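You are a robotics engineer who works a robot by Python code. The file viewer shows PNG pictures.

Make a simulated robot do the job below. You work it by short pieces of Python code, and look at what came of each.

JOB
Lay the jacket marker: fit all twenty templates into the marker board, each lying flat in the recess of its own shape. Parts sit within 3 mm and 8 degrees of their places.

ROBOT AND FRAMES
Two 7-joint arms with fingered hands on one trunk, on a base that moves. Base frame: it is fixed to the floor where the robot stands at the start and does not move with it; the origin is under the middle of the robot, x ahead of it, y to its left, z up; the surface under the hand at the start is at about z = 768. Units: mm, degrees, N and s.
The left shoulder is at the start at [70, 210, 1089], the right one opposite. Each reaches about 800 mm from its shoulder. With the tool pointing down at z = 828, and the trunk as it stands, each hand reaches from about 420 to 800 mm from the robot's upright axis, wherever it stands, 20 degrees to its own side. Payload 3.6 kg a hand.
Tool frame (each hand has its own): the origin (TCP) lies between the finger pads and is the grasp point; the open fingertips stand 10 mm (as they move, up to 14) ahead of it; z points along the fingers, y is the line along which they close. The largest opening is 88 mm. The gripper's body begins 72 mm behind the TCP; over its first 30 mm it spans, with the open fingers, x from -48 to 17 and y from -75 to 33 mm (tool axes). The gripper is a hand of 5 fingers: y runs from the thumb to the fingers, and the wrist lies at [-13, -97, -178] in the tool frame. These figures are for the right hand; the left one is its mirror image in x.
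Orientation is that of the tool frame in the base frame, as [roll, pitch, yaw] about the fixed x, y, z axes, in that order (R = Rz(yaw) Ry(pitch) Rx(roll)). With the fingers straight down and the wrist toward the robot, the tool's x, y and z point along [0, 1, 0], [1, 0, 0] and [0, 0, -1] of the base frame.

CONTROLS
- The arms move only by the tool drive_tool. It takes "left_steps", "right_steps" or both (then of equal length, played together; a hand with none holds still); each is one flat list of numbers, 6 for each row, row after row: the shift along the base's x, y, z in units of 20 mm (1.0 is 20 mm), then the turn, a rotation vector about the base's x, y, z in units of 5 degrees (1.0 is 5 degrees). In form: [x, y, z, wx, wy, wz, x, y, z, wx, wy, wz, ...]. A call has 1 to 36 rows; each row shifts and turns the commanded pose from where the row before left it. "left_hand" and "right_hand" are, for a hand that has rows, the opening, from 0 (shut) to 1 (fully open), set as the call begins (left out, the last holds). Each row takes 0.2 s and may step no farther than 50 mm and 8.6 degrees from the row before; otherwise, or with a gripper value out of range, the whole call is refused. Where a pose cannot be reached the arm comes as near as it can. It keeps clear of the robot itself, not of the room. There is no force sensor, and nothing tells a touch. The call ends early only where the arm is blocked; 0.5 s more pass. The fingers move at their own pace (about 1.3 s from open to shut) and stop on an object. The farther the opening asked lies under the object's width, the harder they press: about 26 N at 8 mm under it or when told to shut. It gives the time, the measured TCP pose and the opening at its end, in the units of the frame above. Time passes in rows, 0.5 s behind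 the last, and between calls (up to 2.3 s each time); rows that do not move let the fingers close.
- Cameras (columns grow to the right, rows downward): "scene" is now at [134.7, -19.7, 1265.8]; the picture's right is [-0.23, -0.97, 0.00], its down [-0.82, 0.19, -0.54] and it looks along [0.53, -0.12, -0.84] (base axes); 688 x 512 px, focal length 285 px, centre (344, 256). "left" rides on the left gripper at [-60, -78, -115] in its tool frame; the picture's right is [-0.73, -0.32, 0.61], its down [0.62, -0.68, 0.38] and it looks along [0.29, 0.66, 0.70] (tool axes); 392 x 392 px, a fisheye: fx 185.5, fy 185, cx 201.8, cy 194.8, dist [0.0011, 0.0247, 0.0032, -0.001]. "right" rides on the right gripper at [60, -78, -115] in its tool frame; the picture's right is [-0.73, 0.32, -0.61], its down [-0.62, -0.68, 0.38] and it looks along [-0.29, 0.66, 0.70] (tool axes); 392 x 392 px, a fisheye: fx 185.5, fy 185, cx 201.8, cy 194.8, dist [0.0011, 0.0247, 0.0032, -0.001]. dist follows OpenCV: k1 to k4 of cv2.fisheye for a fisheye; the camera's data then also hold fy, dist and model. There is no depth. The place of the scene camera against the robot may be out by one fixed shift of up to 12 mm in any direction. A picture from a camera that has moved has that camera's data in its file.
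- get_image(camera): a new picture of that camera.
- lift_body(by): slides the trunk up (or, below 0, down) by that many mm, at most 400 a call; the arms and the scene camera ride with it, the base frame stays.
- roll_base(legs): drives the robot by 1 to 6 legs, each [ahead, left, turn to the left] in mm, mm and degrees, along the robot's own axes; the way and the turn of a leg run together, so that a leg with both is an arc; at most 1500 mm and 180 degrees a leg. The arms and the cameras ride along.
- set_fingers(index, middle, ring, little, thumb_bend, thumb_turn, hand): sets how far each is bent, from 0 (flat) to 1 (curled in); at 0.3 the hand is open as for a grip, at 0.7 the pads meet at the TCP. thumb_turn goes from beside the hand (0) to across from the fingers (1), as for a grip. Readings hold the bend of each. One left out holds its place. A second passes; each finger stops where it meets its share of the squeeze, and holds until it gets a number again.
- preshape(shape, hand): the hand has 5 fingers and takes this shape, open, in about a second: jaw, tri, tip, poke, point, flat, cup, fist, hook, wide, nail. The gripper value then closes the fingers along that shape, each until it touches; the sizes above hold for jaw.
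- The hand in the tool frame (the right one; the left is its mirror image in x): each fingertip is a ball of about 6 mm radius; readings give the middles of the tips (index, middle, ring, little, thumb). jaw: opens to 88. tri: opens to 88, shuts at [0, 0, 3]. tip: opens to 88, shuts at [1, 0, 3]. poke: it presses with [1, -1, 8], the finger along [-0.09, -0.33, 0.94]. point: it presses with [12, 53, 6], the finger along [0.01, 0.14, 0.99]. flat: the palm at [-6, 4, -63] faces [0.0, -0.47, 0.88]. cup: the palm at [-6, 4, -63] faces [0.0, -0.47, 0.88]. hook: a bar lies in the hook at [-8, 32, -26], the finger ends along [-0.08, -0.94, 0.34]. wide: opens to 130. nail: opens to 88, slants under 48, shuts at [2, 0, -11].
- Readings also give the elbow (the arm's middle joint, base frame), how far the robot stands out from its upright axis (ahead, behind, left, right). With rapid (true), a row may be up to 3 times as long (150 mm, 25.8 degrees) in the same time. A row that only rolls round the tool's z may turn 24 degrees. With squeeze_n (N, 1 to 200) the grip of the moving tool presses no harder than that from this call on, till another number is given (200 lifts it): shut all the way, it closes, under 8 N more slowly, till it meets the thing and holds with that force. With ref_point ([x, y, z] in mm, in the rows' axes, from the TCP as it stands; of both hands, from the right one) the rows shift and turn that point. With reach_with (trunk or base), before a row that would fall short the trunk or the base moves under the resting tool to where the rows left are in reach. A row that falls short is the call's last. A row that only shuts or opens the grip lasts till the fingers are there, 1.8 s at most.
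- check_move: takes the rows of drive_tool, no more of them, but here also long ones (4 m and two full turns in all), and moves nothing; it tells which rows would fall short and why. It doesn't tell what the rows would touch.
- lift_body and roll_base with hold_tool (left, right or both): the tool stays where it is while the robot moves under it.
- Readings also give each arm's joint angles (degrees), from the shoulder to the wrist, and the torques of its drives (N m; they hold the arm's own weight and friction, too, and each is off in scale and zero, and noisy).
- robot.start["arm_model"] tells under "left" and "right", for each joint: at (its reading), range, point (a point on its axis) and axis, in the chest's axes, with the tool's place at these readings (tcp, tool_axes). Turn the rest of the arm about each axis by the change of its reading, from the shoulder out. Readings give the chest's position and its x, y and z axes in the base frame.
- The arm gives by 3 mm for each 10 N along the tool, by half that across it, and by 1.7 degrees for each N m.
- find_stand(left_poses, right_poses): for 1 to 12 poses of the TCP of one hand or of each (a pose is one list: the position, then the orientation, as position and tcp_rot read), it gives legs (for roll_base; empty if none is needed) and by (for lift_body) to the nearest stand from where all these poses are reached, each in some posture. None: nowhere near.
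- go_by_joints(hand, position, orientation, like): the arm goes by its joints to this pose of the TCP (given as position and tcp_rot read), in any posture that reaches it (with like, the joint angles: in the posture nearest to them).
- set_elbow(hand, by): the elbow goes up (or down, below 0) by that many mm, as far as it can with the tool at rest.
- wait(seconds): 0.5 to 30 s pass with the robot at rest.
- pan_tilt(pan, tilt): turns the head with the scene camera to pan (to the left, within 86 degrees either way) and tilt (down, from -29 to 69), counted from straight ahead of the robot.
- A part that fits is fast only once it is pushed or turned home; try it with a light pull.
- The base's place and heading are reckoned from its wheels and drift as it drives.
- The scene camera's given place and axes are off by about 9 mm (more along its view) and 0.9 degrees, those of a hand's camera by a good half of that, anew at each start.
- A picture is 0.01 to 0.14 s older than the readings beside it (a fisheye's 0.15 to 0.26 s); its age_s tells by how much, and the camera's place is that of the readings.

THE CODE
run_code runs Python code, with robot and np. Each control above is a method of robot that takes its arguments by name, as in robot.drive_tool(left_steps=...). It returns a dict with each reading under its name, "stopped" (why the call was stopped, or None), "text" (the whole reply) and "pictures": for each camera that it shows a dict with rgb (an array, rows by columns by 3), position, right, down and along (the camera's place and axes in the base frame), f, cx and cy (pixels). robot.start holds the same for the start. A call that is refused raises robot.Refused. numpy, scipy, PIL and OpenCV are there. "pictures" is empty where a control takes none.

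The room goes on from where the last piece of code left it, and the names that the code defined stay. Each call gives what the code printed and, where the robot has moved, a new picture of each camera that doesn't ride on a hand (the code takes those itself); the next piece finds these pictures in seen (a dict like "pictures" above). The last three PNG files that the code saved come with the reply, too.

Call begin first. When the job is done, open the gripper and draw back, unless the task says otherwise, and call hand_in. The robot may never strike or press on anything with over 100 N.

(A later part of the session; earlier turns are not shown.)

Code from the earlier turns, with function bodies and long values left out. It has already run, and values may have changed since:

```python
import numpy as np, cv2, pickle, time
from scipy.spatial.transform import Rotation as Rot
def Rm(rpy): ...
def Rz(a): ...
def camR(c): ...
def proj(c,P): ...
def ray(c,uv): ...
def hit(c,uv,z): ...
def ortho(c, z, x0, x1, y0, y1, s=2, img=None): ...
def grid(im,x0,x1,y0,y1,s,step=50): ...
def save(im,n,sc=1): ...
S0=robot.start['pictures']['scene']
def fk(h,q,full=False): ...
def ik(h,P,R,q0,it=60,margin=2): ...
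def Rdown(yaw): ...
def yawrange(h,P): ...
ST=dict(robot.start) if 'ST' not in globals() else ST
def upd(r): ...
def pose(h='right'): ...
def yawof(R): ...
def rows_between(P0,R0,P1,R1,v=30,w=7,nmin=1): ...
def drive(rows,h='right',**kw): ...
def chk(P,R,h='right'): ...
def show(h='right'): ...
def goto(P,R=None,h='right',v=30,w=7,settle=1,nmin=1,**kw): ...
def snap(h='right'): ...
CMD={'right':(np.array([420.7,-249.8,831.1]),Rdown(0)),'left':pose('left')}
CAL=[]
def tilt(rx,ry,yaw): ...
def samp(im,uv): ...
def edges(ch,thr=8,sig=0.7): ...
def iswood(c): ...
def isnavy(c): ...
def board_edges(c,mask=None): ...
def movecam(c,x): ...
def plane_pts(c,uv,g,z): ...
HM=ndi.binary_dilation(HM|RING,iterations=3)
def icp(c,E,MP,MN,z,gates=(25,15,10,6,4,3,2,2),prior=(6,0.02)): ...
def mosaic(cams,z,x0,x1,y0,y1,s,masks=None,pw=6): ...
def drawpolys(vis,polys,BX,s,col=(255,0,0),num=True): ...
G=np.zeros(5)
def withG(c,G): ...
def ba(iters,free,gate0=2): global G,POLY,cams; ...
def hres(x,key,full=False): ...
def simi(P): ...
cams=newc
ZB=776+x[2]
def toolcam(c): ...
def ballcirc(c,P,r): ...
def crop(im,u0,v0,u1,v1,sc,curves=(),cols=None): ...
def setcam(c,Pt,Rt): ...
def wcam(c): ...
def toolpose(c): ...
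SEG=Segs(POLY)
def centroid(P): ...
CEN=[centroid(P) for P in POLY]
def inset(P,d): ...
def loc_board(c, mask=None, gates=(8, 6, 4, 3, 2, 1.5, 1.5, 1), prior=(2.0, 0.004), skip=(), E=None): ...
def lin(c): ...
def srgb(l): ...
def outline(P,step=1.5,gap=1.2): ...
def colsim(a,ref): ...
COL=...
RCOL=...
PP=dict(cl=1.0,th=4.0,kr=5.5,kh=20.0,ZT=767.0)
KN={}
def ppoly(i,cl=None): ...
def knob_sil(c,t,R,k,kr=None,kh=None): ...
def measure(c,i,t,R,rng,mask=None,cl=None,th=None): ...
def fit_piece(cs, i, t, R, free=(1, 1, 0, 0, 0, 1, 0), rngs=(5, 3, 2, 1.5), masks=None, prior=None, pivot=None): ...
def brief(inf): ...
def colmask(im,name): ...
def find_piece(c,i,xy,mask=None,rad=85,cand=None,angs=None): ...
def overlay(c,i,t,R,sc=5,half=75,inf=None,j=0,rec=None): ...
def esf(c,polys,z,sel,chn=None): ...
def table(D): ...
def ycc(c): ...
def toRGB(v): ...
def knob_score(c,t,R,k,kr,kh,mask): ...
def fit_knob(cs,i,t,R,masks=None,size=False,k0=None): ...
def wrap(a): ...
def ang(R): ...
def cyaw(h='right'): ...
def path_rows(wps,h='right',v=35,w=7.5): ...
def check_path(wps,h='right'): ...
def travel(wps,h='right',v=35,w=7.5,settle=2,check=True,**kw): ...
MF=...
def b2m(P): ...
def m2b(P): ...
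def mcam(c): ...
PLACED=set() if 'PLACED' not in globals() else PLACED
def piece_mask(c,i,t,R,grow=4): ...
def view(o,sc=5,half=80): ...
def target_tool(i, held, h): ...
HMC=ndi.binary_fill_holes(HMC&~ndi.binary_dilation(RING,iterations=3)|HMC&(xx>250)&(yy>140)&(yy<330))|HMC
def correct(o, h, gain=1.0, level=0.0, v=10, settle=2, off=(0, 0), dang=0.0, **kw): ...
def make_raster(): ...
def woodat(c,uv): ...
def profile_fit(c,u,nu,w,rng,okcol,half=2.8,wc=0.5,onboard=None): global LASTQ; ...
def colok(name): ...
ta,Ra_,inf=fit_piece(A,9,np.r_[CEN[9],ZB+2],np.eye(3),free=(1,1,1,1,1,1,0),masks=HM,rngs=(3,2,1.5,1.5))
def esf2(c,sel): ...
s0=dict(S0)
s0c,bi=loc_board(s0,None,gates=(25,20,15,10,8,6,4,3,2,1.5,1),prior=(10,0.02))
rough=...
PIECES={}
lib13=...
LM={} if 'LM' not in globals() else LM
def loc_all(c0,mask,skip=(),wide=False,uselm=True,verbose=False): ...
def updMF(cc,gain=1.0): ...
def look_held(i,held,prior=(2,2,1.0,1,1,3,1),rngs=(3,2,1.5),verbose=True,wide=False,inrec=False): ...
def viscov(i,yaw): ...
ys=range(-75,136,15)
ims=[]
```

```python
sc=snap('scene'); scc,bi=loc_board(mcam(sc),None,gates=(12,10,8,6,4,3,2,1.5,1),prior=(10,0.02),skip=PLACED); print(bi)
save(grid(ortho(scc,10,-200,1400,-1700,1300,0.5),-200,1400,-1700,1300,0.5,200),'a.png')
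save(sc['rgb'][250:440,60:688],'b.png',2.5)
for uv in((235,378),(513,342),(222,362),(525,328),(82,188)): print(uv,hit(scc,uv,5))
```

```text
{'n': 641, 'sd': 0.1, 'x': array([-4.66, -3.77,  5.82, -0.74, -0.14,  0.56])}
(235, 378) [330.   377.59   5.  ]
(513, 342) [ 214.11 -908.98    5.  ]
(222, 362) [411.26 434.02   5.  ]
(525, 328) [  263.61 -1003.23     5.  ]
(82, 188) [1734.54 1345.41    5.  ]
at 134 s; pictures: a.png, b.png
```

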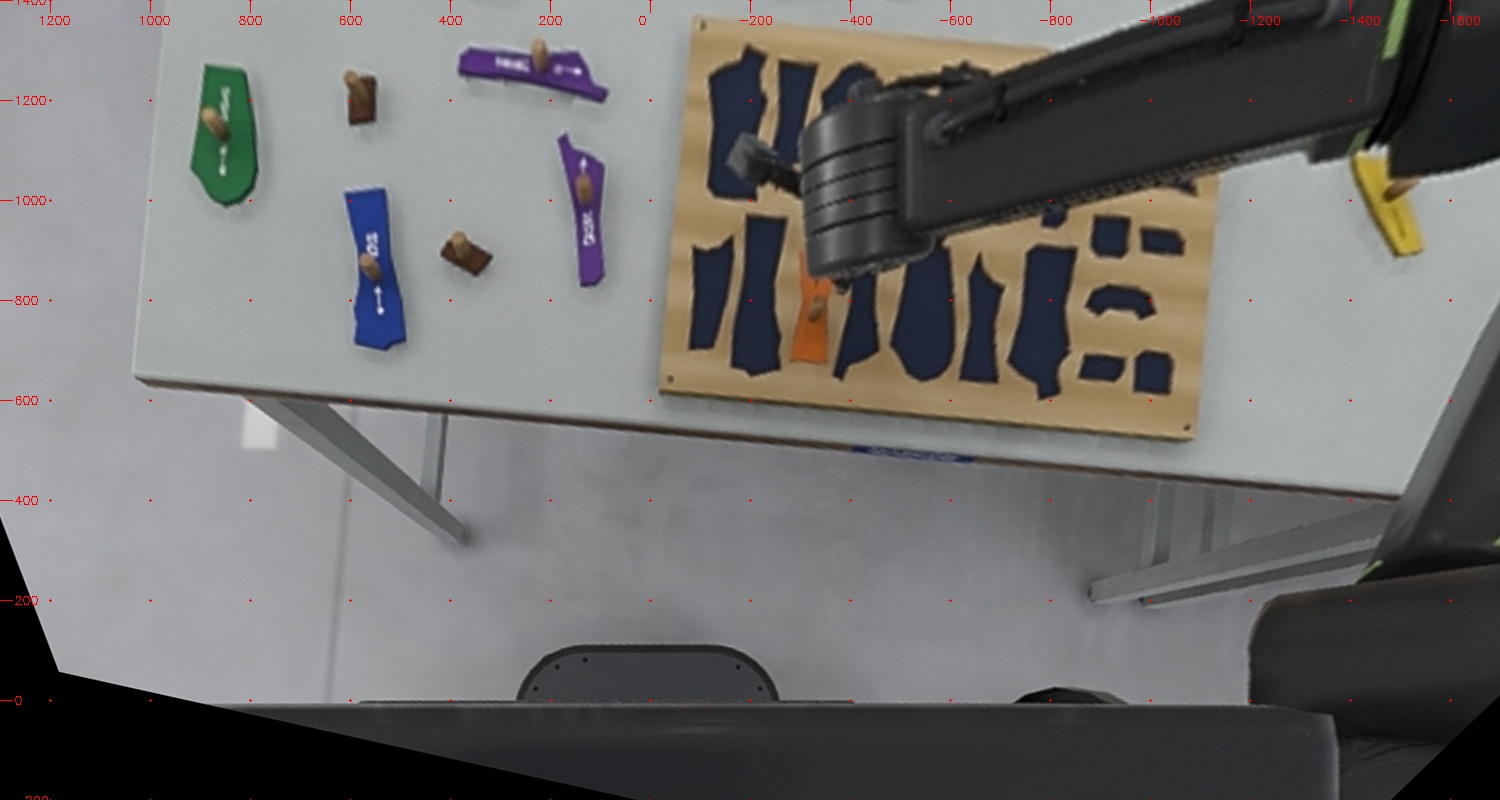

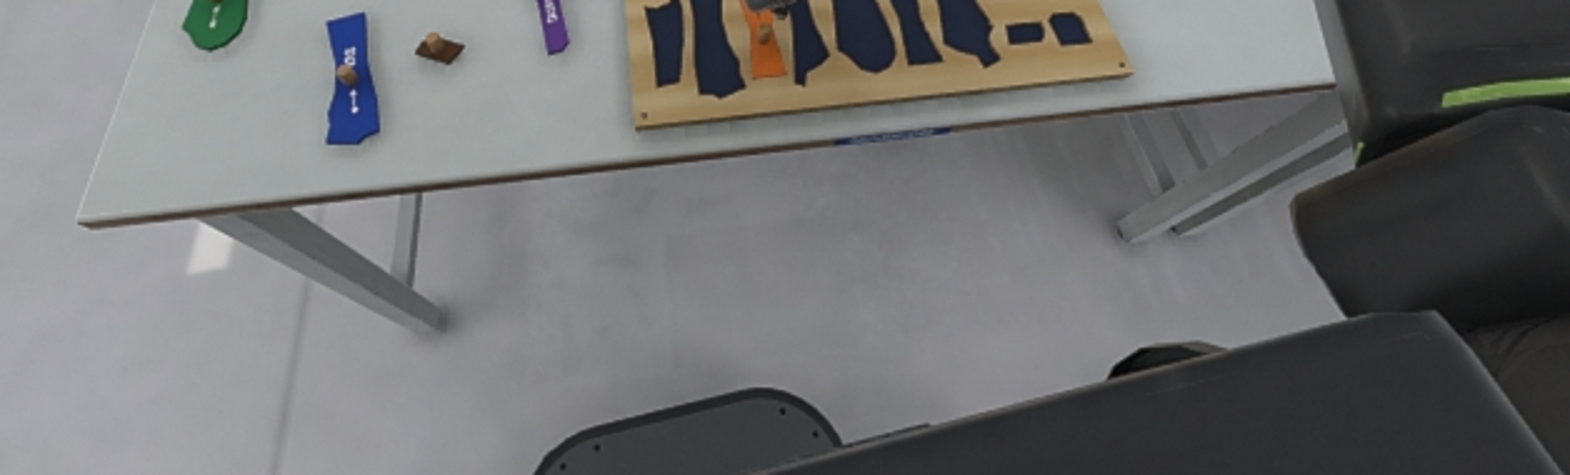

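```python
lib14=r'''
ZT_TOP=765.3; ZTR=838
def basepose():
    x,y,a=ST['robot x, y, heading']; p=b2m([x,y,0]); return p[0],p[1],a+MF['a']
def base_ok(x,y,a):
    for L in((330,378),(214,-905),(600,360),(900,330)):
        q=np.abs(Rz(-a)[:2,:2]@(np.array(L)-[x,y]))-[170,170]
        if np.linalg.norm(np.maximum(q,0))+min(q.max(),0)-90<55: return False
    return x<165+0.1*min(y,0) or y>700
def stand(*wps):
    for wp in wps:
        x,y,a=(list(wp)+[0])[:3]; x0,y0,a0=basepose()
        for s in np.linspace(0.05,1,20): assert base_ok(x0+s*(x-x0),y0+s*(y-y0),a0+s*(a-a0)),'base path not free'
        d=Rz(-a0)[:2,:2]@[x-x0,y-y0]; legs=[]
        if np.linalg.norm(d)>8: legs.append([float(d[0]),float(d[1]),0.0])
        if abs(a-a0)>1.5: legs.append([0.0,0.0,float(a-a0)])
        if legs:
            r=upd(robot.roll_base(legs=legs))
            if r.get('stopped'): print(r['text']); raise RuntimeError('base stopped')
    upd(robot.wait(seconds=0.5))
    for h in('left','right'): CMD[h]=pose(h)
    print('base',np.round(basepose(),1))
def mtravel(wps,**kw): return travel([(m2b(P),y-MF['a']) for P,y in wps],**kw)
def here(): return b2m(CMD['right'][0]),cyaw()+MF['a']
def rise(z=ZTR,v=15):
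    P,y=here()
    if P[2]<z-1: mtravel([([P[0],P[1],z],y)],v=v,settle=0,check=False)
def park(rel=(470,-230),yaw=None,z=ZTR):
    rise(z); x,y,a=basepose(); P=np.r_[np.array([x,y])+Rz(a)[:2,:2]@rel,z]; mtravel([(P,here()[1] if yaw is None else yaw+a)],settle=1)
def look_free(wide=False):
    c=snap(); c0=mcam(c); cc,bi=loc_all(c0,HM,wide=wide); near=np.linalg.norm(toolpose(cc)[0][:2]-[400,-260])
    good=bi['n']>300 and bi['sd']<0.3 and near<420
    if good: updMF(cc)
    else: cc=c0
    cc['layers']=False
    return cc,bi,good
def survey(name,yaw,cand=None):
    p=PIECES[name]; rise()
    P=np.r_[p['t'][:2]-(Rdown(yaw)@[38,-18,0])[:2],ZTR]
    mtravel([(P,yaw)],right_hand=0.4); cc,bi,good=look_free(wide=True); print('board',bi['n'],bi['sd'],good,bi['x'])
    cand=cand or [j for j in p['cand'] if j not in PLACED]; out=[]
    for j,v,a,x_,y_,q in find_piece(cc,cand[0],p['t'][:2].round().astype(int),HM,cand=cand):
        t,R,inf=fit_piece([cc],j,[x_,y_,ZT_TOP],Rz(a),free=(1,1,1,0,0,1,0),prior=(9,9,1,1,1,9,1),masks=HM); out.append((inf['n']/max(inf['of'],1),j,t,R,inf))
    out.sort(key=lambda z:-z[0]); print(name,[(z[1],round(z[0],2),z[4]['of'],z[4]['sd'],z[2],round(ang(z[3]),1)) for z in out])
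    if RCOL[p['i']]=='pink': out=[z for z in out if z[1]==p['i']]
    q,i,t,R,inf=out[0]; KN.pop(i,None); KN[i]=fit_knob([cc],i,t,R,HM); print('knob',KN[i])
    p.update(i=i,t=t,a=ang(R),q=q,c=cc); return overlay(cc,i,t,R,4,80,inf)
def grab(name,yaw,sq=8,dz=14.0):
    p=PIECES[name]; i=p['i']; t=p['t']; R=Rz(p['a']); kw=t+R@np.r_[KN[i],0]
    mtravel([([kw[0],kw[1],max(here()[0][2],815)],yaw),([kw[0],kw[1],t[2]+37],yaw)],v=25,right_hand=0.4)
    cc,bi,good=look_free(); cc['inrec']=t[2]>ZB
    t,R,inf=fit_piece([cc],i,t,R,free=(1,1,1,0,0,1,0),prior=(5,5,0.8,1,1,3,1),masks=HM); k=fit_knob([cc],i,t,R,HM,k0=KN[i])
    print('pre',inf['n'],inf['of'],inf['sd'],t,round(ang(R),1),'knob',k)
    if inf['n']<0.55*inf['of'] or np.linalg.norm(k-KN[i])>2.5: save(overlay(cc,i,t,R,5,80,inf),'err.png'); raise RuntimeError('poor fit before grasp')
    KN[i]=(KN[i]+k)/2; kw=t+R@np.r_[KN[i],0]; Pt,Rt=toolpose(cc)
    d=kw+[0,0,dz-1]-Rt@[0.2,0.6,0]-Pt
    goto(CMD['right'][0]+Rz(-MF['a'])@d,v=8,settle=1)
    drive([[0]*6],right_hand=0.0,squeeze_n=sq); drive([[0]*6]*2)
    Pg=Pt+d; held=(Rt.T@(t-Pg)+[0,0,-1],Rt.T@R)
    goto(CMD['right'][0]+[0,0,24],v=6,settle=2)
    c=snap(); c0=mcam(c); c0['layers']=False; Pt,Rt=toolpose(c0)
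    t,R,inf=fit_piece([c0],i,Pt+Rt@held[0],Rt@held[1],free=(1,1,1,1,1,1,0),masks=HMC,prior=(2,2,1.2,1.5,1.5,5,1),rngs=(5,3,2,1.5),pivot=Pt)
    held=(Rt.T@(t-Pt),Rt.T@R)
    print('held',inf['n'],inf['of'],inf['sd'],'tilt',R[:2,2]*57.3,'knob',Rt.T@(t+R@np.r_[KN[i],0]-Pt),'rel',round(ang(Rdown(0)@held[1]),1),'w',ST['right_gripper_width'])
    p['held']=held; im=overlay(c0,i,t,R,4,80,inf)
    if inf['n']<0.5*inf['of']: save(im,'err.png'); raise RuntimeError('poor fit after grasp')
    return im
def verr(o):
    P=ppoly(o['i']); Q=(np.c_[P,np.full(len(P),-PP['th'])]@o['R'].T+o['t'])[:,:2]-CEN[o['i']]
    return np.linalg.norm(Q-P,axis=1).max()
def bring(name):
    p=PIECES[name]; i=p['i']; rise(); P,a=target_tool(i,p['held'],9); print('place at',P,a)
    mtravel([([P[0],P[1],ZTR],a)]); o=look_held(i,p['held'],wide=True,prior=(2,2,1,1.5,1.5,6,1),rngs=(6,4,2,1.5))
    P,a=target_tool(i,o['held'],8); mtravel([(P,a)],v=12,check=False)
    o=look_held(i,o['held']); p['held']=o['held']; return o
def sane(o):
    if o['inf']['n']<0.5*o['inf']['of'] or o['bi']['n']<80 or o['bi']['sd']>0.4: save(view(o),'err.png'); raise RuntimeError('poor fit while holding')
def align(o,h=3.0,n=5,tol=0.55):
    for k in range(n):
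        sane(o); correct(o,h,gain=1.0 if k<1 else 0.75,level=0.6 if (k==0 and np.hypot(*o['R'][:2,2])>0.035) else 0); o=look_held(o['i'],o['held'])
        if verr(o)<tol: break
    print('vertex error',round(verr(o),2)); return o
def sink(o,h=-4.5):
    sane(o); correct(o,h,gain=0.5,v=2.0)
    return look_held(o['i'],o['held'],prior=(1.5,1.5,1.5,2,2,3,1),inrec=True)
def release():
    P,R=CMD['right']; goto(P+[0,0,1.0],v=1.5,settle=0)
    drive([[0]*6],right_hand=0.4); drive([[0]*6]); goto(P+[0,0,32],v=10,settle=1)
def verify(i,yaws=None):
    y0=here()[1]; A=[]
    if yaws is None: yaws=(y0,y0-70 if y0>30 else y0+70)
    for y in yaws:
        P=np.r_[CEN[i]-(Rdown(y)@[35,-20,0])[:2],824]; mtravel([(P,y)])
        c=snap(); cc,bi=loc_all(mcam(c),HM,skip=[i]); cc['inrec']=True; A.append(cc)
        if bi['n']>200 and bi['sd']<0.35: updMF(cc)
    t,R,inf=fit_piece(A,i,np.r_[CEN[i],ZB+2.5],np.eye(3),free=(1,1,1,1,1,1,0),masks=HM,rngs=(4,2,1.5,1.5),prior=(5,5,5,4,4,5,1))
    P=ppoly(i); z=(np.c_[P,P[:,0]*0]@R.T+t)[:,2]-ZB
    ok=t[2]-ZB<3.0 and z.max()<3.5 and np.abs(t[:2]-CEN[i]).max()<1.3 and inf['n']>0.6*inf['of']
    print(f"VERIFY {i}: brd {bi['n']}/{bi['sd']} fit {inf['n']}/{inf['of']} {inf['sd']} dxy {t[:2]-CEN[i]} top {t[2]-ZB:.2f} ({z.min():.1f}..{z.max():.1f}) ang {ang(R):.2f} tilt {R[:2,2]*57.3}",'SEATED' if ok else 'NOT SEATED')
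    if ok: PLACED.add(i); LM[i]=(t,Rz(ang(R)))
    VER[i]=dict(t=t,R=R,A=A); hf=int(np.abs(P).max()*1.05+14); sc=max(1,int(420/hf/2)); ims=[]
    for j,c in enumerate(A):
        u=np.clip(proj(c,t).astype(int),hf,392-hf); ims+=[crop(c['rgb'],u[0]-hf,u[1]-hf,u[0]+hf,u[1]+hf,sc),overlay(c,i,t,R,sc,hf,inf,j,i)]
    return ok,np.hstack(ims)
VER={} if 'VER' not in globals() else VER
'''
open('lib14.py','w').write(lib14); exec(lib14)
print(chk([280,380,1200],Rdown(0),'left')['text'])
CMD['left']=pose('left'); goto([280,380,1200],Rdown(0),'left'); show('left'); print(ST['stands out'])
park(yaw=0); stand((-70,-260))
save(survey('yellowB',-50),'a.png'); show()
```

```text
left hand would fall short: row 2 (row 2: joint 1, 6 at its end (1 is at the shoulder); short by 44.0 mm and 0.0 degrees; another posture of the arm reaches the last pose; with reach_with the robot looks for a place from which the rows are in reach)
left fingertips at the last pose, as now bent (base frame): [[328.0, 375.0, 1199.0], [329.0, 389.0, 1198.0], [329.0, 403.0, 1201.0], [327.0, 416.0, 1217.0], [229.0, 380.0, 1200.0]]
!! off by [ 21.8 -36.3  -5.2] 0.10000736613928288
time: 137.3
left_position: [301.8, 343.7, 1194.8]
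left_tcp_rot: [-179.9, 0.0, 90.0]
left_gripper_width: 87.9
left_shape: jaw
left_bend: [0.3, 0.3, 0.3, 0.3, 0.3, 0.97]
left_fingertips: [[-4.5, 49.0, 2.0], [8.2, 50.0, 3.7], [22.8, 50.0, 0.4], [35.9, 48.1, -16.0], [-0.2, -50.1, 1.3]]
left_joint angles: [168.1, 76.3, -135.1, 116.9, 95.9, -81.8, 36.5]
left_joint torques: [6.5, -10.14, 5.09, -1.78, -0.
Traceback (most recent call last):
  File "code36", line 110, in <module>
    CMD['left']=pose('left'); goto([280,380,1200],Rdown(0),'left'); show('left'); print(ST['stands out'])
                              ~~~~^^^^^^^^^^^^^^^^^^^^^^^^^^^^^^^^
RuntimeError: move fell short
at 137 s; pictures: scene
```

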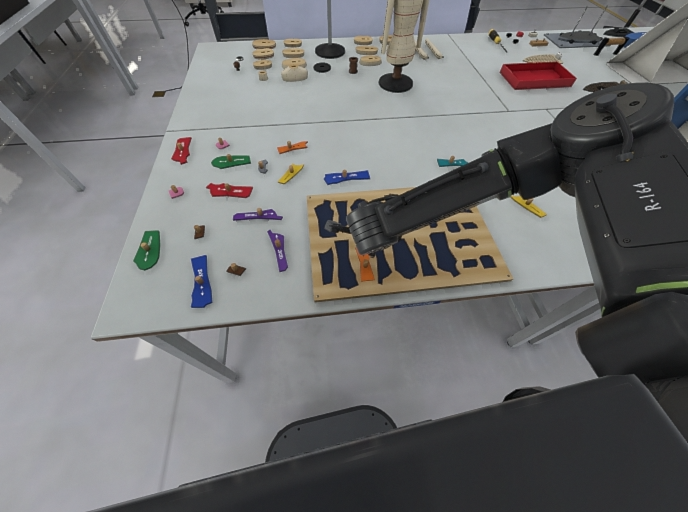

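```python
t_=chk([310,370,1060],Rdown(0),'left')['text']; print(t_)
if t_.startswith('every'): goto([310,370,1060],Rdown(0),'left')
show('left'); print(ST['stands out'])
park(yaw=0); stand((-70,-300))
save(survey('yellowB',-50),'a.png'); show()
```

```text
every row is in reach
left fingertips at the last pose, as now bent (base frame): [[357.0, 366.0, 1060.0], [358.0, 380.0, 1059.0], [358.0, 394.0, 1062.0], [356.0, 407.0, 1078.0], [258.0, 371.0, 1061.0]]
left [ 309.5  368.  1062.4] [-179.9, 0.0, 90.0] w 87.9 q [151.6, 92.5, -135.7, 125.3, 76.5, -73.5, 35.2] chest [-126.8, 1.0, 1171.2] base [-126.1, 0.9, -0.1] t 138.8
[524.0, 267.0, 585.0, 438.0]
base [ -75.5 -308.3    0.1]
board 0 9 False [0. 0. 0. 0. 0. 0.]
yellowB [(3, 0.93, 151, 0.26, array([ 437.51, -662.72,  763.57]), -155.1), (7, 0.27, 149, 0.39, array([ 439.08, -662.87,  765.01]), 29.3)]
knob [-3.57  0.69]
right [ 418.6 -697.6  837.6] [179.8, -0.2, 40.0] w 36.5 q [89.3, 66.3, -118.5, 108.1, 40.2, -70.7, 110.8] chest [-73.4, -309.0, 1171.8] base [-75.6, -308.3, 0.1] t 146.9
at 147 s; pictures: scene, a.png
```

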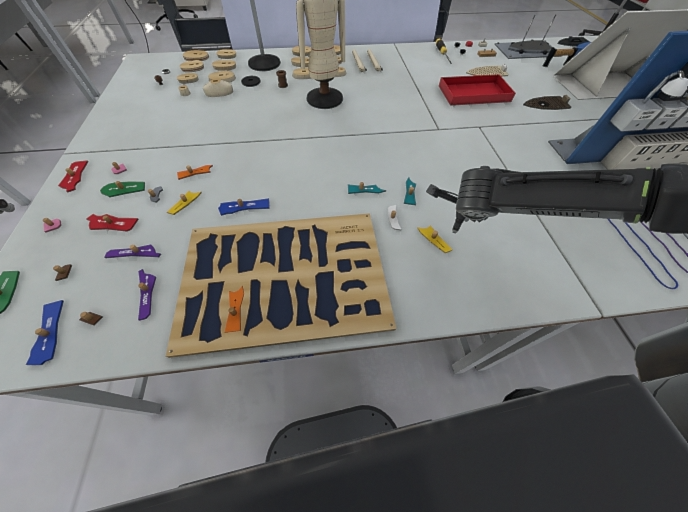

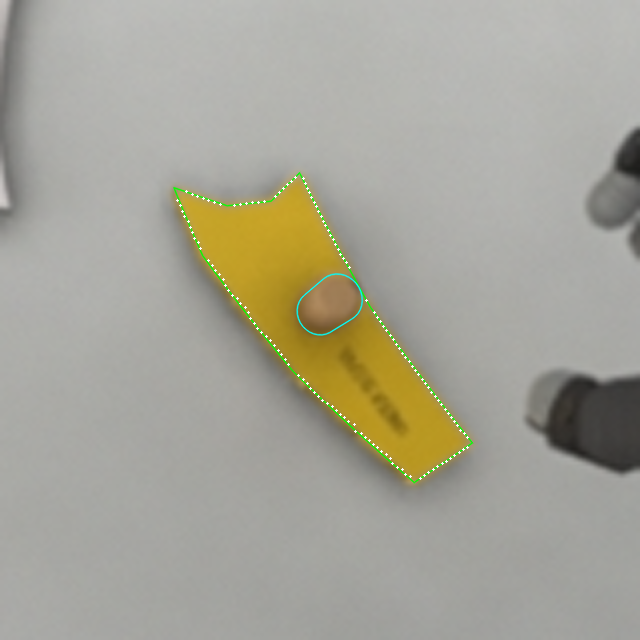

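```python
src=open('lib14.py').read()
src=src.replace("prior=(9,9,1,1,1,9,1)","prior=(9,9,0.25,1,1,9,1)").replace("prior=(5,5,0.8,1,1,3,1)","prior=(5,5,0.25,1,1,3,1)")
open('lib14.py','w').write(src); exec(src)
p=PIECES['yellowB']; t_,R_,inf=fit_piece([p['c']],3,np.r_[p['t'][:2],ZT_TOP],Rz(p['a']),masks=HM); p['t']=t_; KN[3]=fit_knob([p['c']],3,t_,R_,HM,k0=KN[3])
save(grab('yellowB',-55,sq=6),'a.png'); show()
```

```text
pre 89 107 0.24 [ 435.13 -661.87  765.09] -155.1 knob [-4.61  0.01]
held 97 105 0.18 tilt [ 2.15 -1.4 ] knob [-3.05 -0.34 12.7 ] rel -102.9 w 4.1
right [ 439.2 -659.5  802.9] [179.8, -0.3, 35.1] w 4.1 q [82.5, 55.3, -116.1, 100.6, 40.9, -73.6, 119.9] chest [-72.8, -309.1, 1172.2] base [-75.6, -308.3, 0.1] t 153.3
at 153 s; pictures: scene, a.png
```

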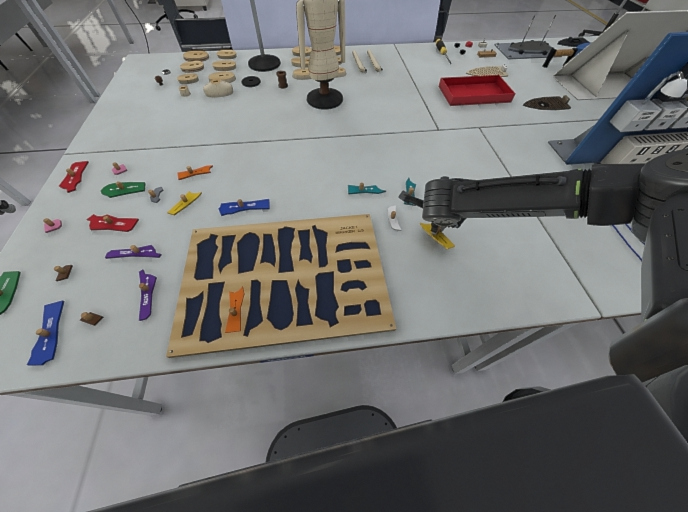

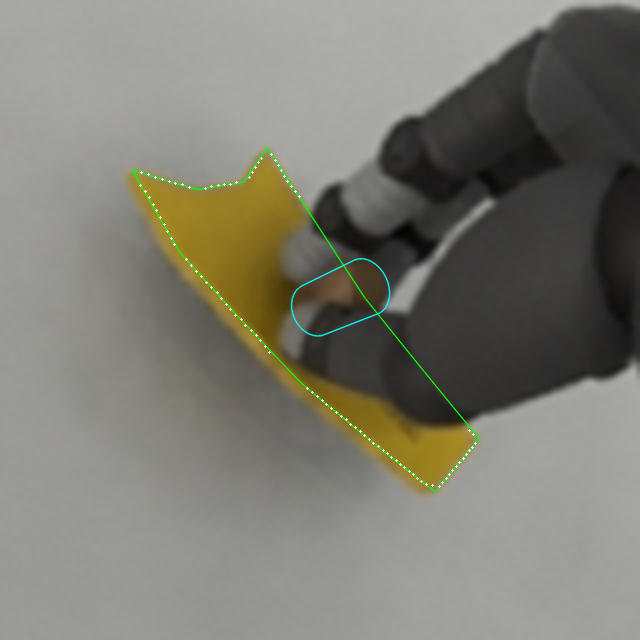

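```python
park(yaw=0); stand((10,-30))
o=bring('yellowB'); im1=view(o,4); o=align(o); save(np.hstack([im1,view(o,4)]),'a.png'); show()
```

```text
base [  9.8 -30.8   0.6]
place at [ 479.16 -235.52  798.64] 102.91902554336713
t163.8 brd 1645/0.13 tool-cmd [ 0.74  0.25 -0.28] | pc 83/105 0.22 dxy [-0.08  3.53] bot 48.10 ang -1.58 tilt [0.27 1.54] knob [-2.94 -0.41 12.77] rel -103.9
t165.2 brd 1665/0.17 tool-cmd [ 0.98 -0.33  0.98] | pc 100/104 0.13 dxy [0.93 0.79] bot 8.56 ang -0.01 tilt [0.49 1.45] knob [-3.34 -0.1  13.33] rel -104.0
t165.8 brd 1631/0.16 tool-cmd [ 0.8  -0.52  1.12] | pc 101/104 0.18 dxy [0.11 0.17] bot 3.86 ang 0.34 tilt [0.93 0.31] knob [-3.49 -0.1  12.9 ] rel -103.6
vertex error 0.46
right [ 480.4 -240.5  792.9] [179.6, 0.0, -165.9] w 6.4 q [75.7, 51.1, -106.4, 84.0, 126.3, -54.5, -91.4] chest [15.2, -29.0, 1172.9] base [9.8, -30.8, 0.6] t 165.8
at 166 s; pictures: scene, a.png
```

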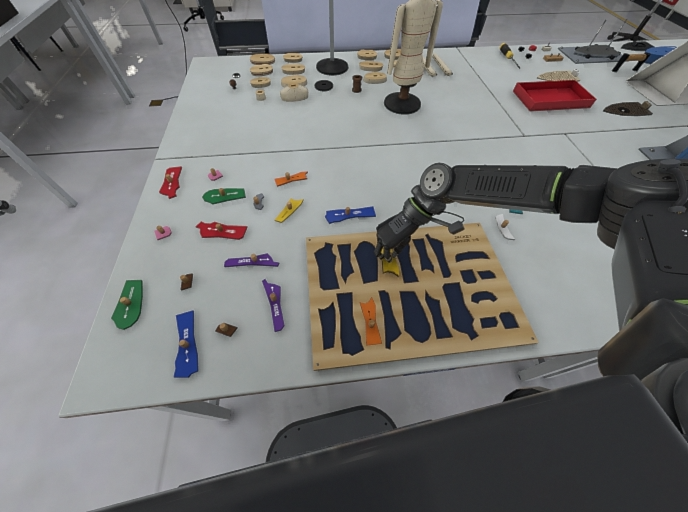

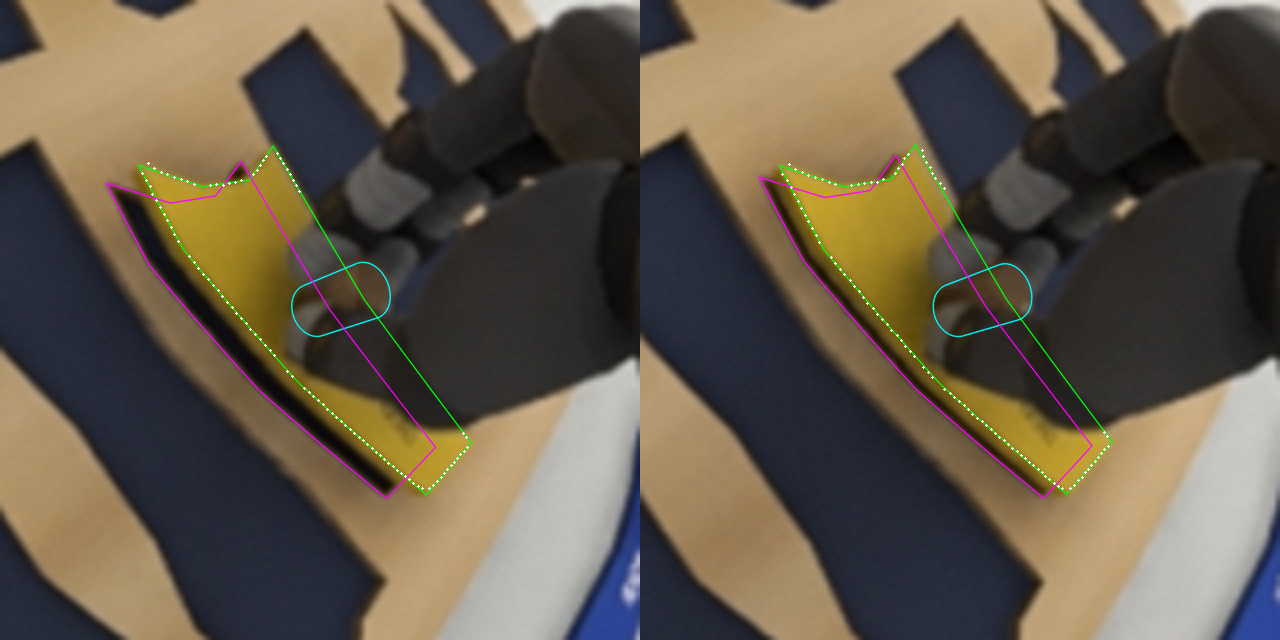

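```python
o=sink(o); save(view(o,6,70),'a.png')
```

```text
t167.7 brd 1616/0.14 tool-cmd [0.27 0.48 0.74] | pc 94/103 0.19 dxy [-0.36  0.29] bot -3.26 ang 0.21 tilt [ 0.26 -0.25] knob [-3.62  0.21 11.52] rel -103.7
at 168 s; pictures: scene, a.png
```

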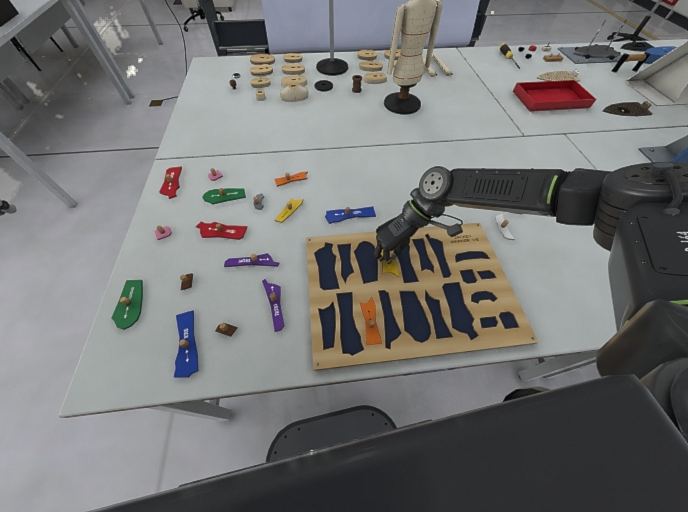

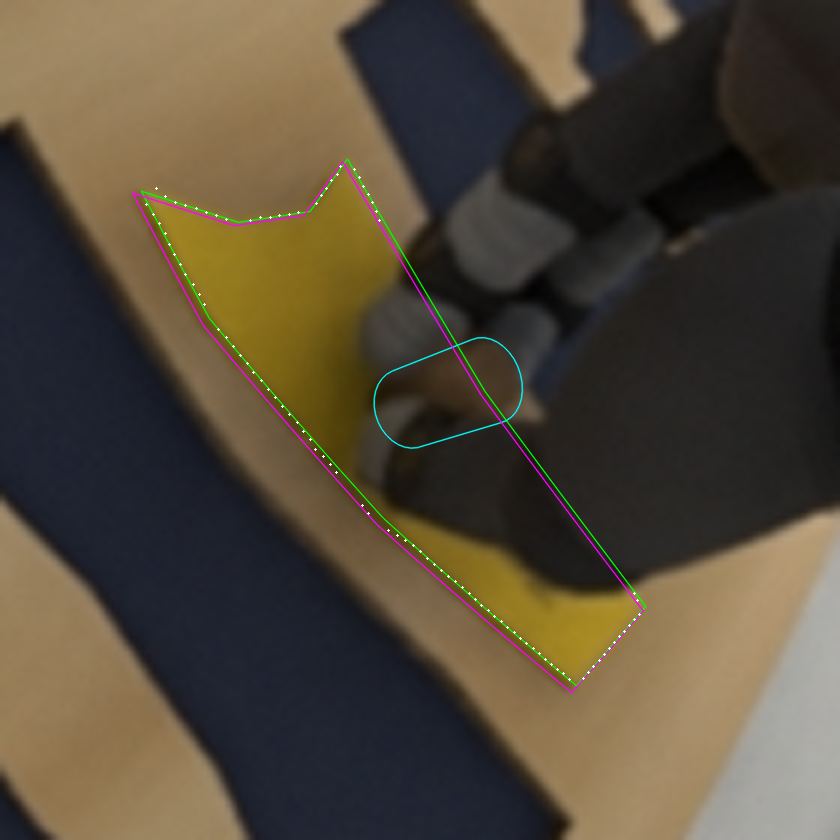

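```python
release(); ok,im=verify(3); save(im,'a.png')
```

```text
VERIFY 3: brd 1567/0.17 fit 267/292 0.3 dxy [-0.42 -0.06] top 3.34 (-0.7..7.6) ang 0.25 tilt [2.72 8.88] NOT SEATED
at 175 s; pictures: scene, a.png
```

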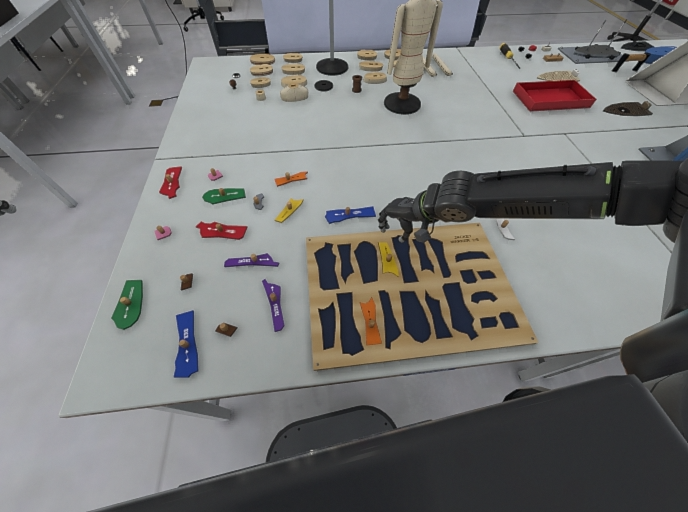

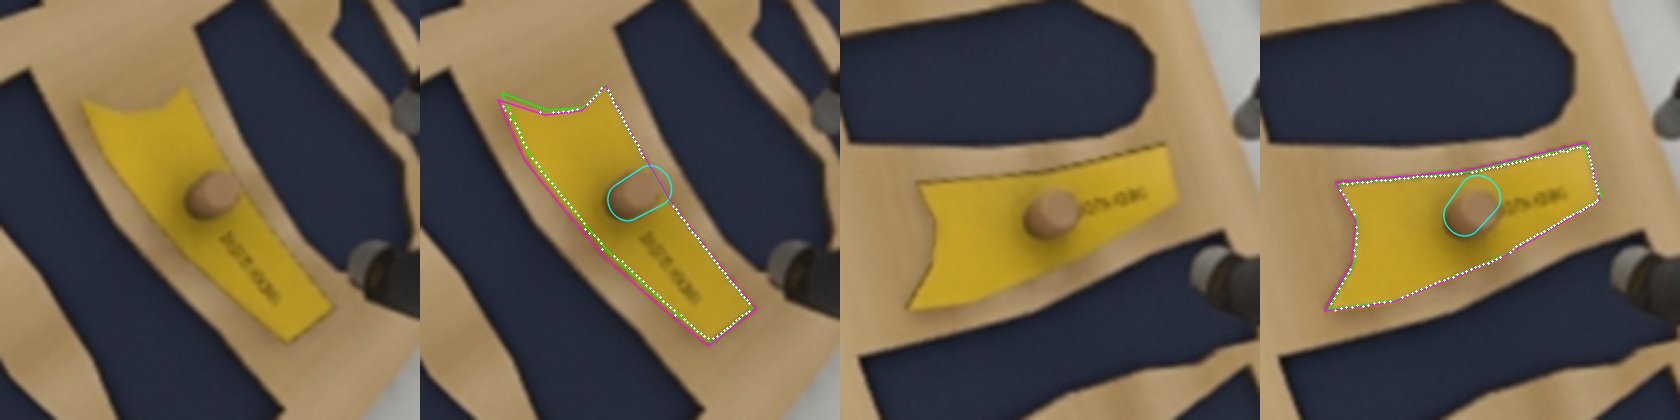

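```python
def vview(i,y,off=(35,-20),z=824):
    P=np.r_[CEN[i]-(Rdown(y)@[off[0],off[1],0])[:2],z]; mtravel([(P,y)])
    c=snap(); cc,bi=loc_all(mcam(c),HM,skip=[i]); cc['inrec']=True
    if bi['n']>200 and bi['sd']<0.35: updMF(cc)
    return cc
A=VER[3]['A']+[vview(3,-55,(22,-25)),vview(3,-10,(22,-25))]
i=3
t,R,inf=fit_piece(A,i,np.r_[CEN[i],ZB+2.0],np.eye(3),free=(1,1,1,1,1,1,0),masks=HM,rngs=(3,2,1.5,1.5),prior=(5,5,5,4,4,5,1)); print(t-np.r_[CEN[i],ZB],R[:2,2]*57.3,brief(inf))
t,R,inf=fit_piece(A,i,t,R,free=(1,1,1,1,1,1,1),masks=HM,rngs=(2,1.5,1.5),prior=(5,5,5,4,4,5,1)); print(t-np.r_[CEN[i],ZB],R[:2,2]*57.3,brief(inf))
print(KN[3],fit_knob(A,i,t,R,HM,k0=KN[3],size=True))
u=[np.clip(proj(c,t).astype(int),58,334) for c in A]
save(np.vstack([np.hstack([overlay(c,i,t,R,4,58,inf,j,i) for j,c in enumerate(A)]),np.hstack([crop(c['rgb'],v[0]-58,v[1]-58,v[0]+58,v[1]+58,4) for c,v in zip(A,u)])]),'a.png')
```

```text
[-0.52 -0.71  1.71] [ 0.47 -2.77] {'n': 528, 'of': 585, 'sd': 0.3, 'x': array([-0.52, -0.71, -0.29,  2.77,  0.47, -0.29,  0.  ]), 'cl': np.float64(0.42), 'se': array([0.07, 0.03, 0.09, 0.35, 0.16, 0.06, 0.  ])}
[-0.66 -0.45  2.45] [0.19 0.04] {'n': 576, 'of': 585, 'sd': 0.17, 'x': array([-0.15,  0.26,  0.74, -2.81, -0.28,  0.15,  0.41]), 'cl': np.float64(0.83), 'se': array([0.06, 0.03, 0.08, 0.34, 0.14, 0.05, 0.02])}
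[-4.    0.31] [-4.37 -0.54  6.33 18.97]
at 181 s; pictures: scene, a.png
```

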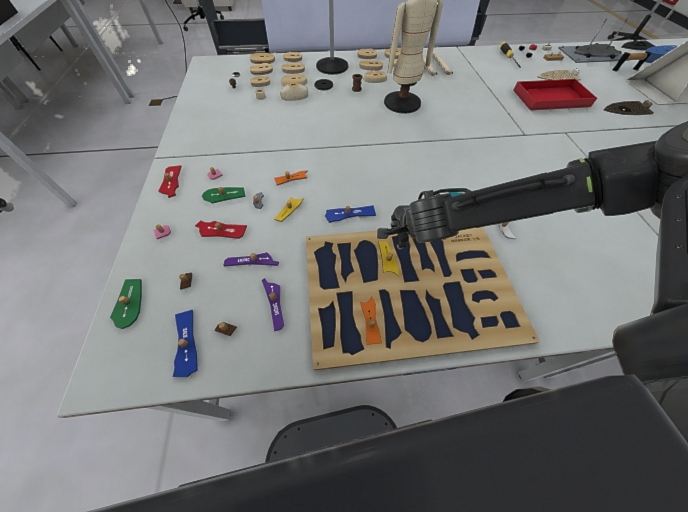

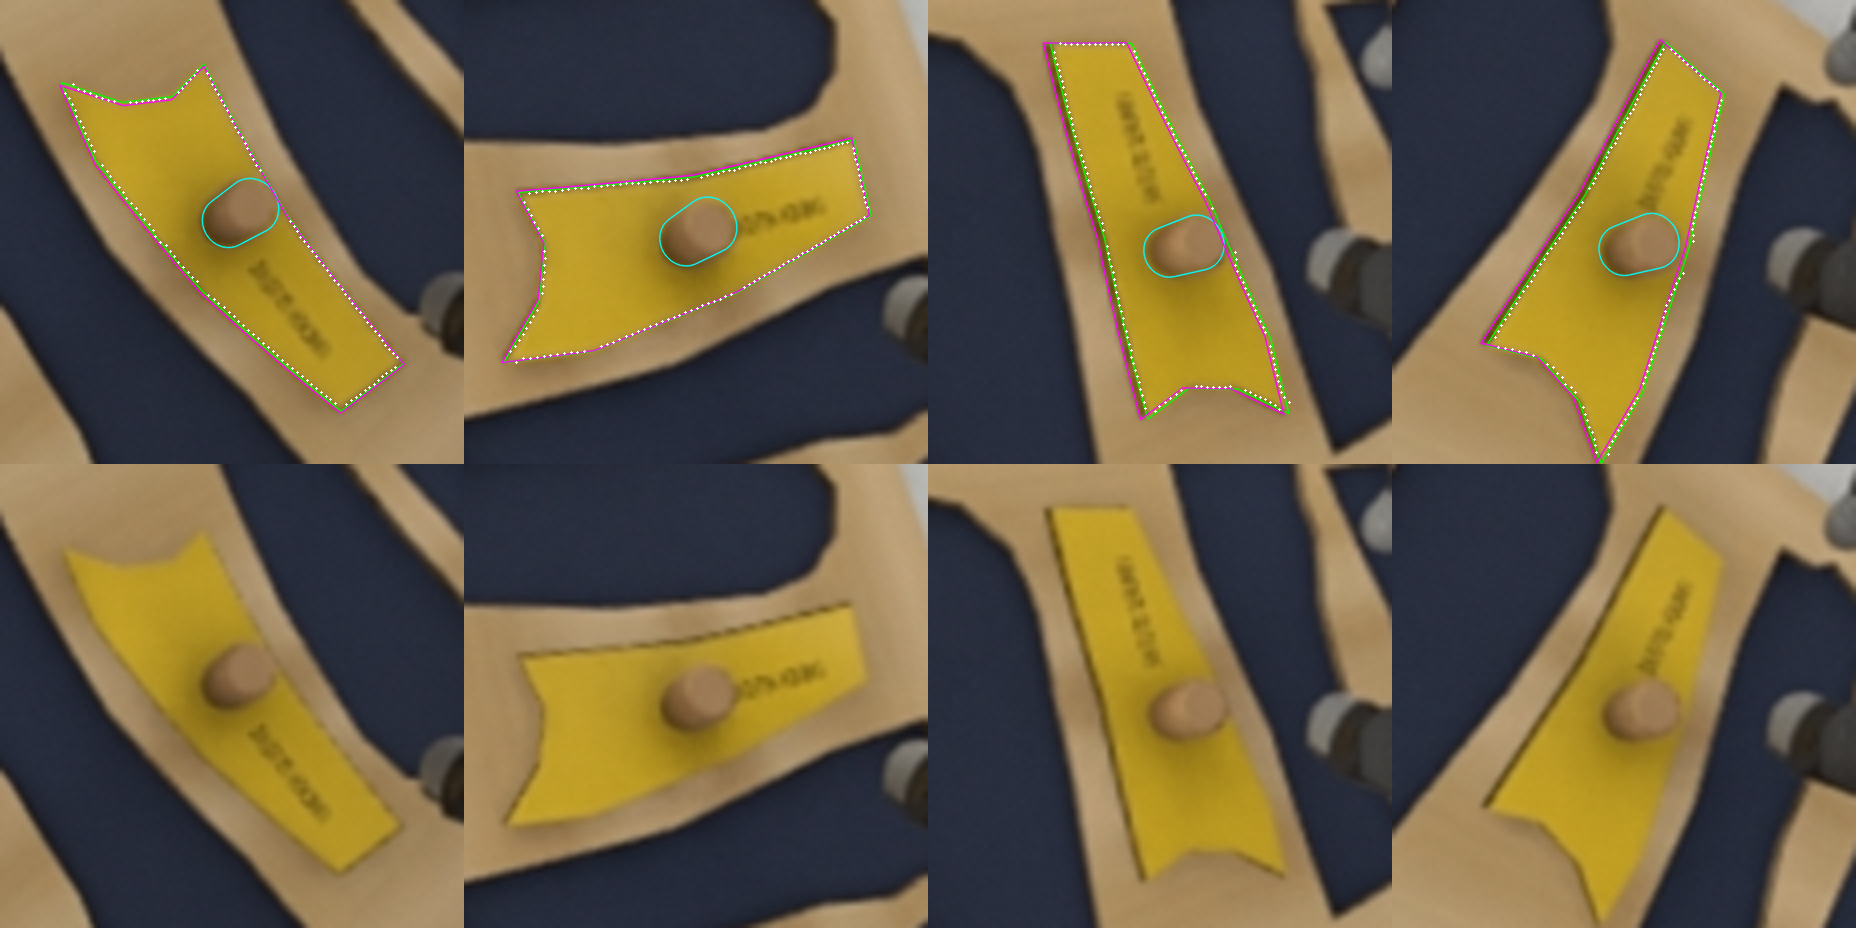

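```python
PLACED.add(3); LM[3]=(t,Rz(ang(R)))
CL={3:0.83,7:0.83,9:0.45,5:0.45}; PP['cl']=0.6
src=open('lib8.py').read()
src=src.replace("inset(POLY[i],PP['cl'] if cl is None else cl)","inset(POLY[i],CL.get(i,PP['cl']) if cl is None else cl)").replace("PP['cl']+cl0","CL.get(i,PP['cl'])+cl0").replace("cl=round(PP['cl']+x[6],2)","cl=round(float(CL.get(i,PP['cl'])+x[6]),2)")
open('lib8.py','w').write(src)
for fn,nx in(('def ppoly(','def knob_sil('),('def fit_piece(','def brief(')): exec(src[src.index(fn):src.index(nx)])
src=open('lib14.py').read()
src=src.replace("free=(1,1,1,0,0,1,0),prior=(9,9,0.25,1,1,9,1)","free=(1,1,1,0,0,1,1),prior=(9,9,0.25,1,1,9,0.3)")
src=src.replace("q,i,t,R,inf=out[0]; KN.pop(i,None);","q,i,t,R,inf=out[0]; CL[i]=inf['cl']; print('cl',CL[i]); KN.pop(i,None);")
src=src.replace("free=(1,1,1,0,0,1,0),prior=(5,5,0.25,1,1,3,1),masks=HM);","free=(1,1,1,0,0,1,1),prior=(5,5,0.25,1,1,3,0.1),masks=HM); CL[i]=(CL[i]+inf['cl'])/2;")
src=src.replace("round(ang(R),1),'knob',k)","round(ang(R),1),'knob',k,'cl',inf['cl'])")
old=src[src.index("def verify("):src.index("    P=ppoly(i); z=")]
new='''def vview(i,y,off=(25,-22),z=824):
    P=np.r_[CEN[i]-(Rdown(y)@[off[0],off[1],0])[:2],z]
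    for k in range(6):
        if check_path([(m2b(P),y-MF['a'])]).startswith('every'): break
        y+=12 if y<20 else -12; P=np.r_[CEN[i]-(Rdown(y)@[off[0],off[1],0])[:2],z]
    mtravel([(P,y)])
    c=snap(); cc,bi=loc_all(mcam(c),HM,skip=[i]); cc['inrec']=True; cc['bi']=bi
    if bi['n']>200 and bi['sd']<0.35: updMF(cc)
    return cc
def verify(i,yaws=None):
    rise(822); y0=here()[1]
    if yaws is None: yaws=(85,15,-50) if y0>20 else (-50,15,85)
    A=[vview(i,y) for y in yaws]; bi=min((c['bi'] for c in A),key=lambda b:b['n'])
    t,R,inf=fit_piece(A,i,np.r_[CEN[i],ZB+2.5],np.eye(3),free=(1,1,1,1,1,1,1),masks=HM,rngs=(4,2,1.5,1.5),prior=(5,5,5,4,4,5,0.3))
'''
src=src.replace(old,new).replace("tilt {R[:2,2]*57.3}\",'SEATED'","tilt {R[:2,2]*57.3} cl {inf['cl']}\",'SEATED'").replace("if ok: PLACED.add(i); LM[i]=(t,Rz(ang(R)))","if ok: PLACED.add(i); LM[i]=(t,Rz(ang(R))); CL[i]=inf['cl']")
src=src.replace("return ok,np.hstack(ims)","return ok,np.vstack([np.hstack(ims[0::2]),np.hstack(ims[1::2])])").replace("sc=max(1,int(420/hf/2))","sc=max(1,int(480/hf/2))")
open('lib14.py','w').write(src); exec(src)
park(yaw=40); stand((100,-300))
im1=survey('tealA',70); im2=grab('tealA',72,sq=6); save(np.hstack([im1,im2]),'a.png')
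```

```text
base [ 102.8 -305.6    0.2]
board 352 0.09 True [ 0.48  3.19  0.74 -0.06  0.18 -0.1 ]
tealA [(1, 0.91, 164, 0.14, array([ 650.36, -524.8 ,  765.44]), 84.8), (12, 0.64, 164, 0.32, array([ 651.77, -524.56,  765.31]), -96.3)]
cl 0.32
knob [ 8.96 -1.25]
pre 112 142 0.08 [ 649.89 -524.54  765.47] 84.7 knob [ 8.54 -1.32] cl 0.32
held 78 116 0.18 tilt [-0.12 -2.04] knob [-2.26 -0.59 11.5 ] rel 15.2 w 2.5
at 194 s; pictures: scene, a.png
```

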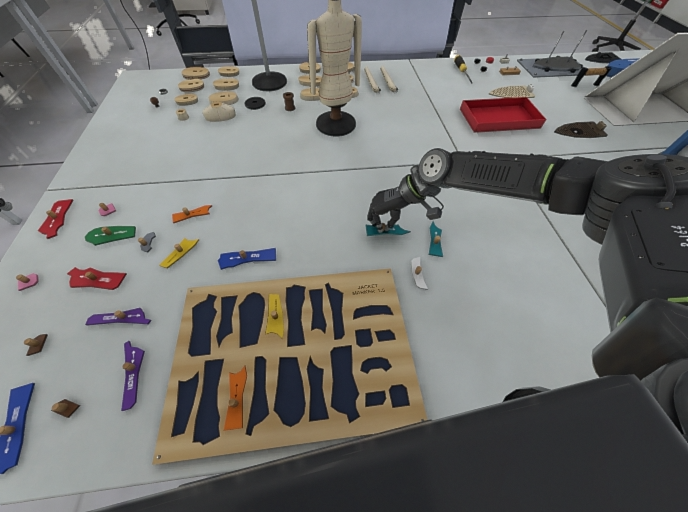

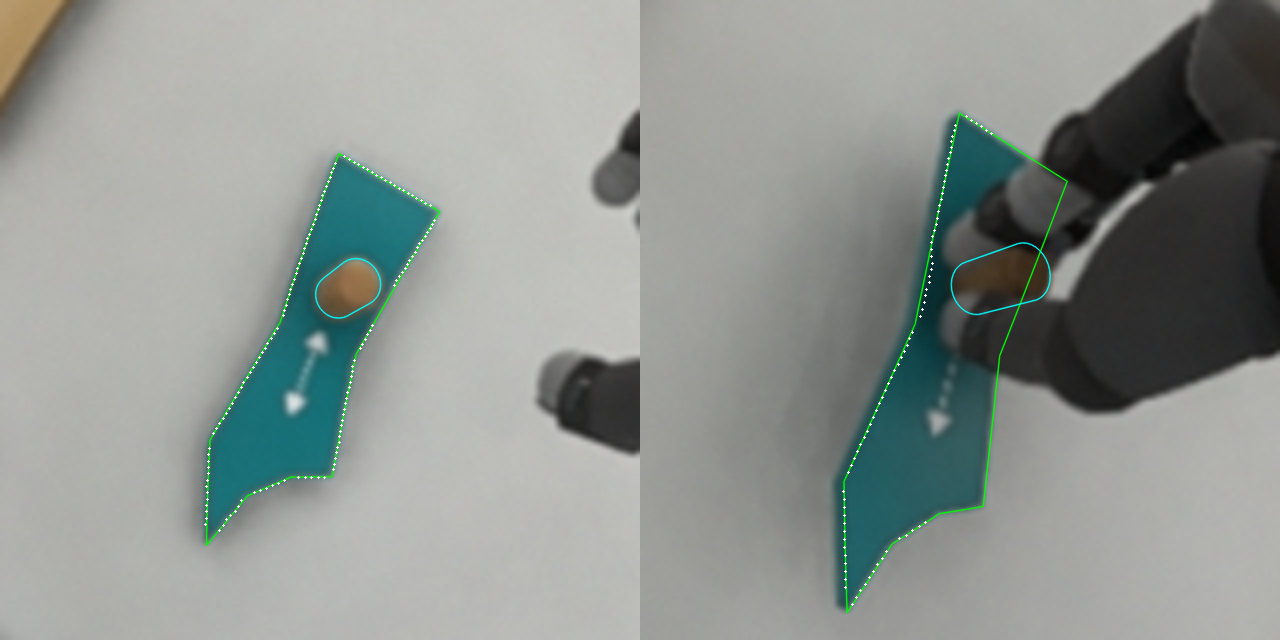

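```python
lib15=r'''
def huesat(a):
    a=np.asarray(a,float); Y=a@[.299,.587,.114]; cb=(a[...,2]-Y)*.564; cr=(a[...,0]-Y)*.713
    return np.degrees(np.arctan2(cr,cb)),np.hypot(cb,cr)/(Y+8),Y
def colok(name):
    ref=COL[name]; h0,s0,Y0=huesat(ref)
    def f(top,bg):
        a,b=colsim(top,ref); a2,b2=colsim(bg,ref)
        if name=='white': return (a<6)&(b>0.55)&((a2>6)|(b2<b*0.93))
        if name=='gray': return (a<7)&(b>0.45)&(b<1.35)&((a2>7)|(b2>b*1.2)|(b2<b*0.7))
        if name=='brown': return (a<12)&(b>0.35)&(b<1.6)&((a2>10)|(b2>1.6*b)|(b2<0.6*b))
        ok=(a<12)&(b>0.33)&(b<1.4)&((a2>8)|(b2<0.5*b))
        h,s,Y=huesat(top); d=np.linalg.norm(top/np.linalg.norm(top,axis=-1,keepdims=True)-bg/np.linalg.norm(bg,axis=-1,keepdims=True),axis=-1)
        smin=dict(yellow=0.68,orange=0.55,blue=0.45).get(name,0.3)
        return ok|((np.abs(wrap(h-h0))<(10 if name in('yellow','orange') else 22))&(s>smin*s0)&(b>0.33)&(b<1.5)&(a2>a+4)&(d>0.1))
    return f
'''
open('lib15.py','w').write(lib15); exec(lib15)
park(yaw=0); stand((-20,60))
o=bring('tealA'); im1=view(o,4); o=align(o); save(np.hstack([im1,view(o,4)]),'a.png'); show()
```

```text
base [-21.9  61.2   0.3]
place at [ 513.92 -133.47  797.92] -15.192432505941868
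t202.4 brd 1236/0.17 tool-cmd [-0.29 -0.65 -2.42] | pc 95/116 0.22 dxy [-2.67 -2.94] bot 46.08 ang -1.14 tilt [-1.28 -0.63] knob [-2.1  -0.21 11.78] rel 13.6
t203.6 brd 962/0.23 tool-cmd [-0.44 -0.24 -1.27] | pc 103/117 0.17 dxy [ 1.77 -0.11] bot 6.98 ang -0.41 tilt [-1.33 -0.27] knob [-1.55 -0.4  11.57] rel 13.6
t204.3 brd 939/0.24 tool-cmd [-0.21 -0.51 -1.86] | pc 95/116 0.19 dxy [-0.33 -0.41] bot 1.14 ang 0.23 tilt [-1.41 -0.62] knob [-2.08  0.04 12.33] rel 13.7
t205.0 brd 983/0.26 tool-cmd [-0.25 -0.66 -2.64] | pc 81/117 0.35 dxy [-0.27  1.  ] bot 2.93 ang 1.67 tilt [-0.7   1.02] knob [ 0.12 -0.46 11.24] rel 14.9
t205.7 brd 924/0.29 tool-cmd [-0.27 -0.22 -1.08] | pc 85/118 0.38 dxy [-0.41  1.83] bot 5.89 ang -0.51 tilt [0.37 2.11] knob [ 0.93 -0.8   9.98] rel 14.1
t206.4 brd 961/0.25 tool-cmd [-0.3   0.44 -0.67] | pc 90/117 0.28 dxy [-0.2   1.85] bot 4.33 ang -1.07 tilt [0.71 2.56] knob [ 1.12 -1.24  9.29] rel 13.6
t207.1 brd 987/0.23 tool-cmd [ 0.23  0.04 -1.35] | pc 89/117 0.29 dxy [0.19 0.82] bot 2.92 ang -0.55 tilt [0.53 2.94] knob [ 1.39 -1.61  8.65] rel 13.2
vertex error 1.22
right [ 515.9 -141.9  788. ] [179.7, 0.2, 76.3] w 3.0 q [69.2, 45.4, -101.8, 102.1, 28.1, -64.6, 93.3] chest [-18.0, 52.3, 1175.2] base [-22.1, 51.7, 0.4] t 207.1
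at 207 s; pictures: scene, a.png
```

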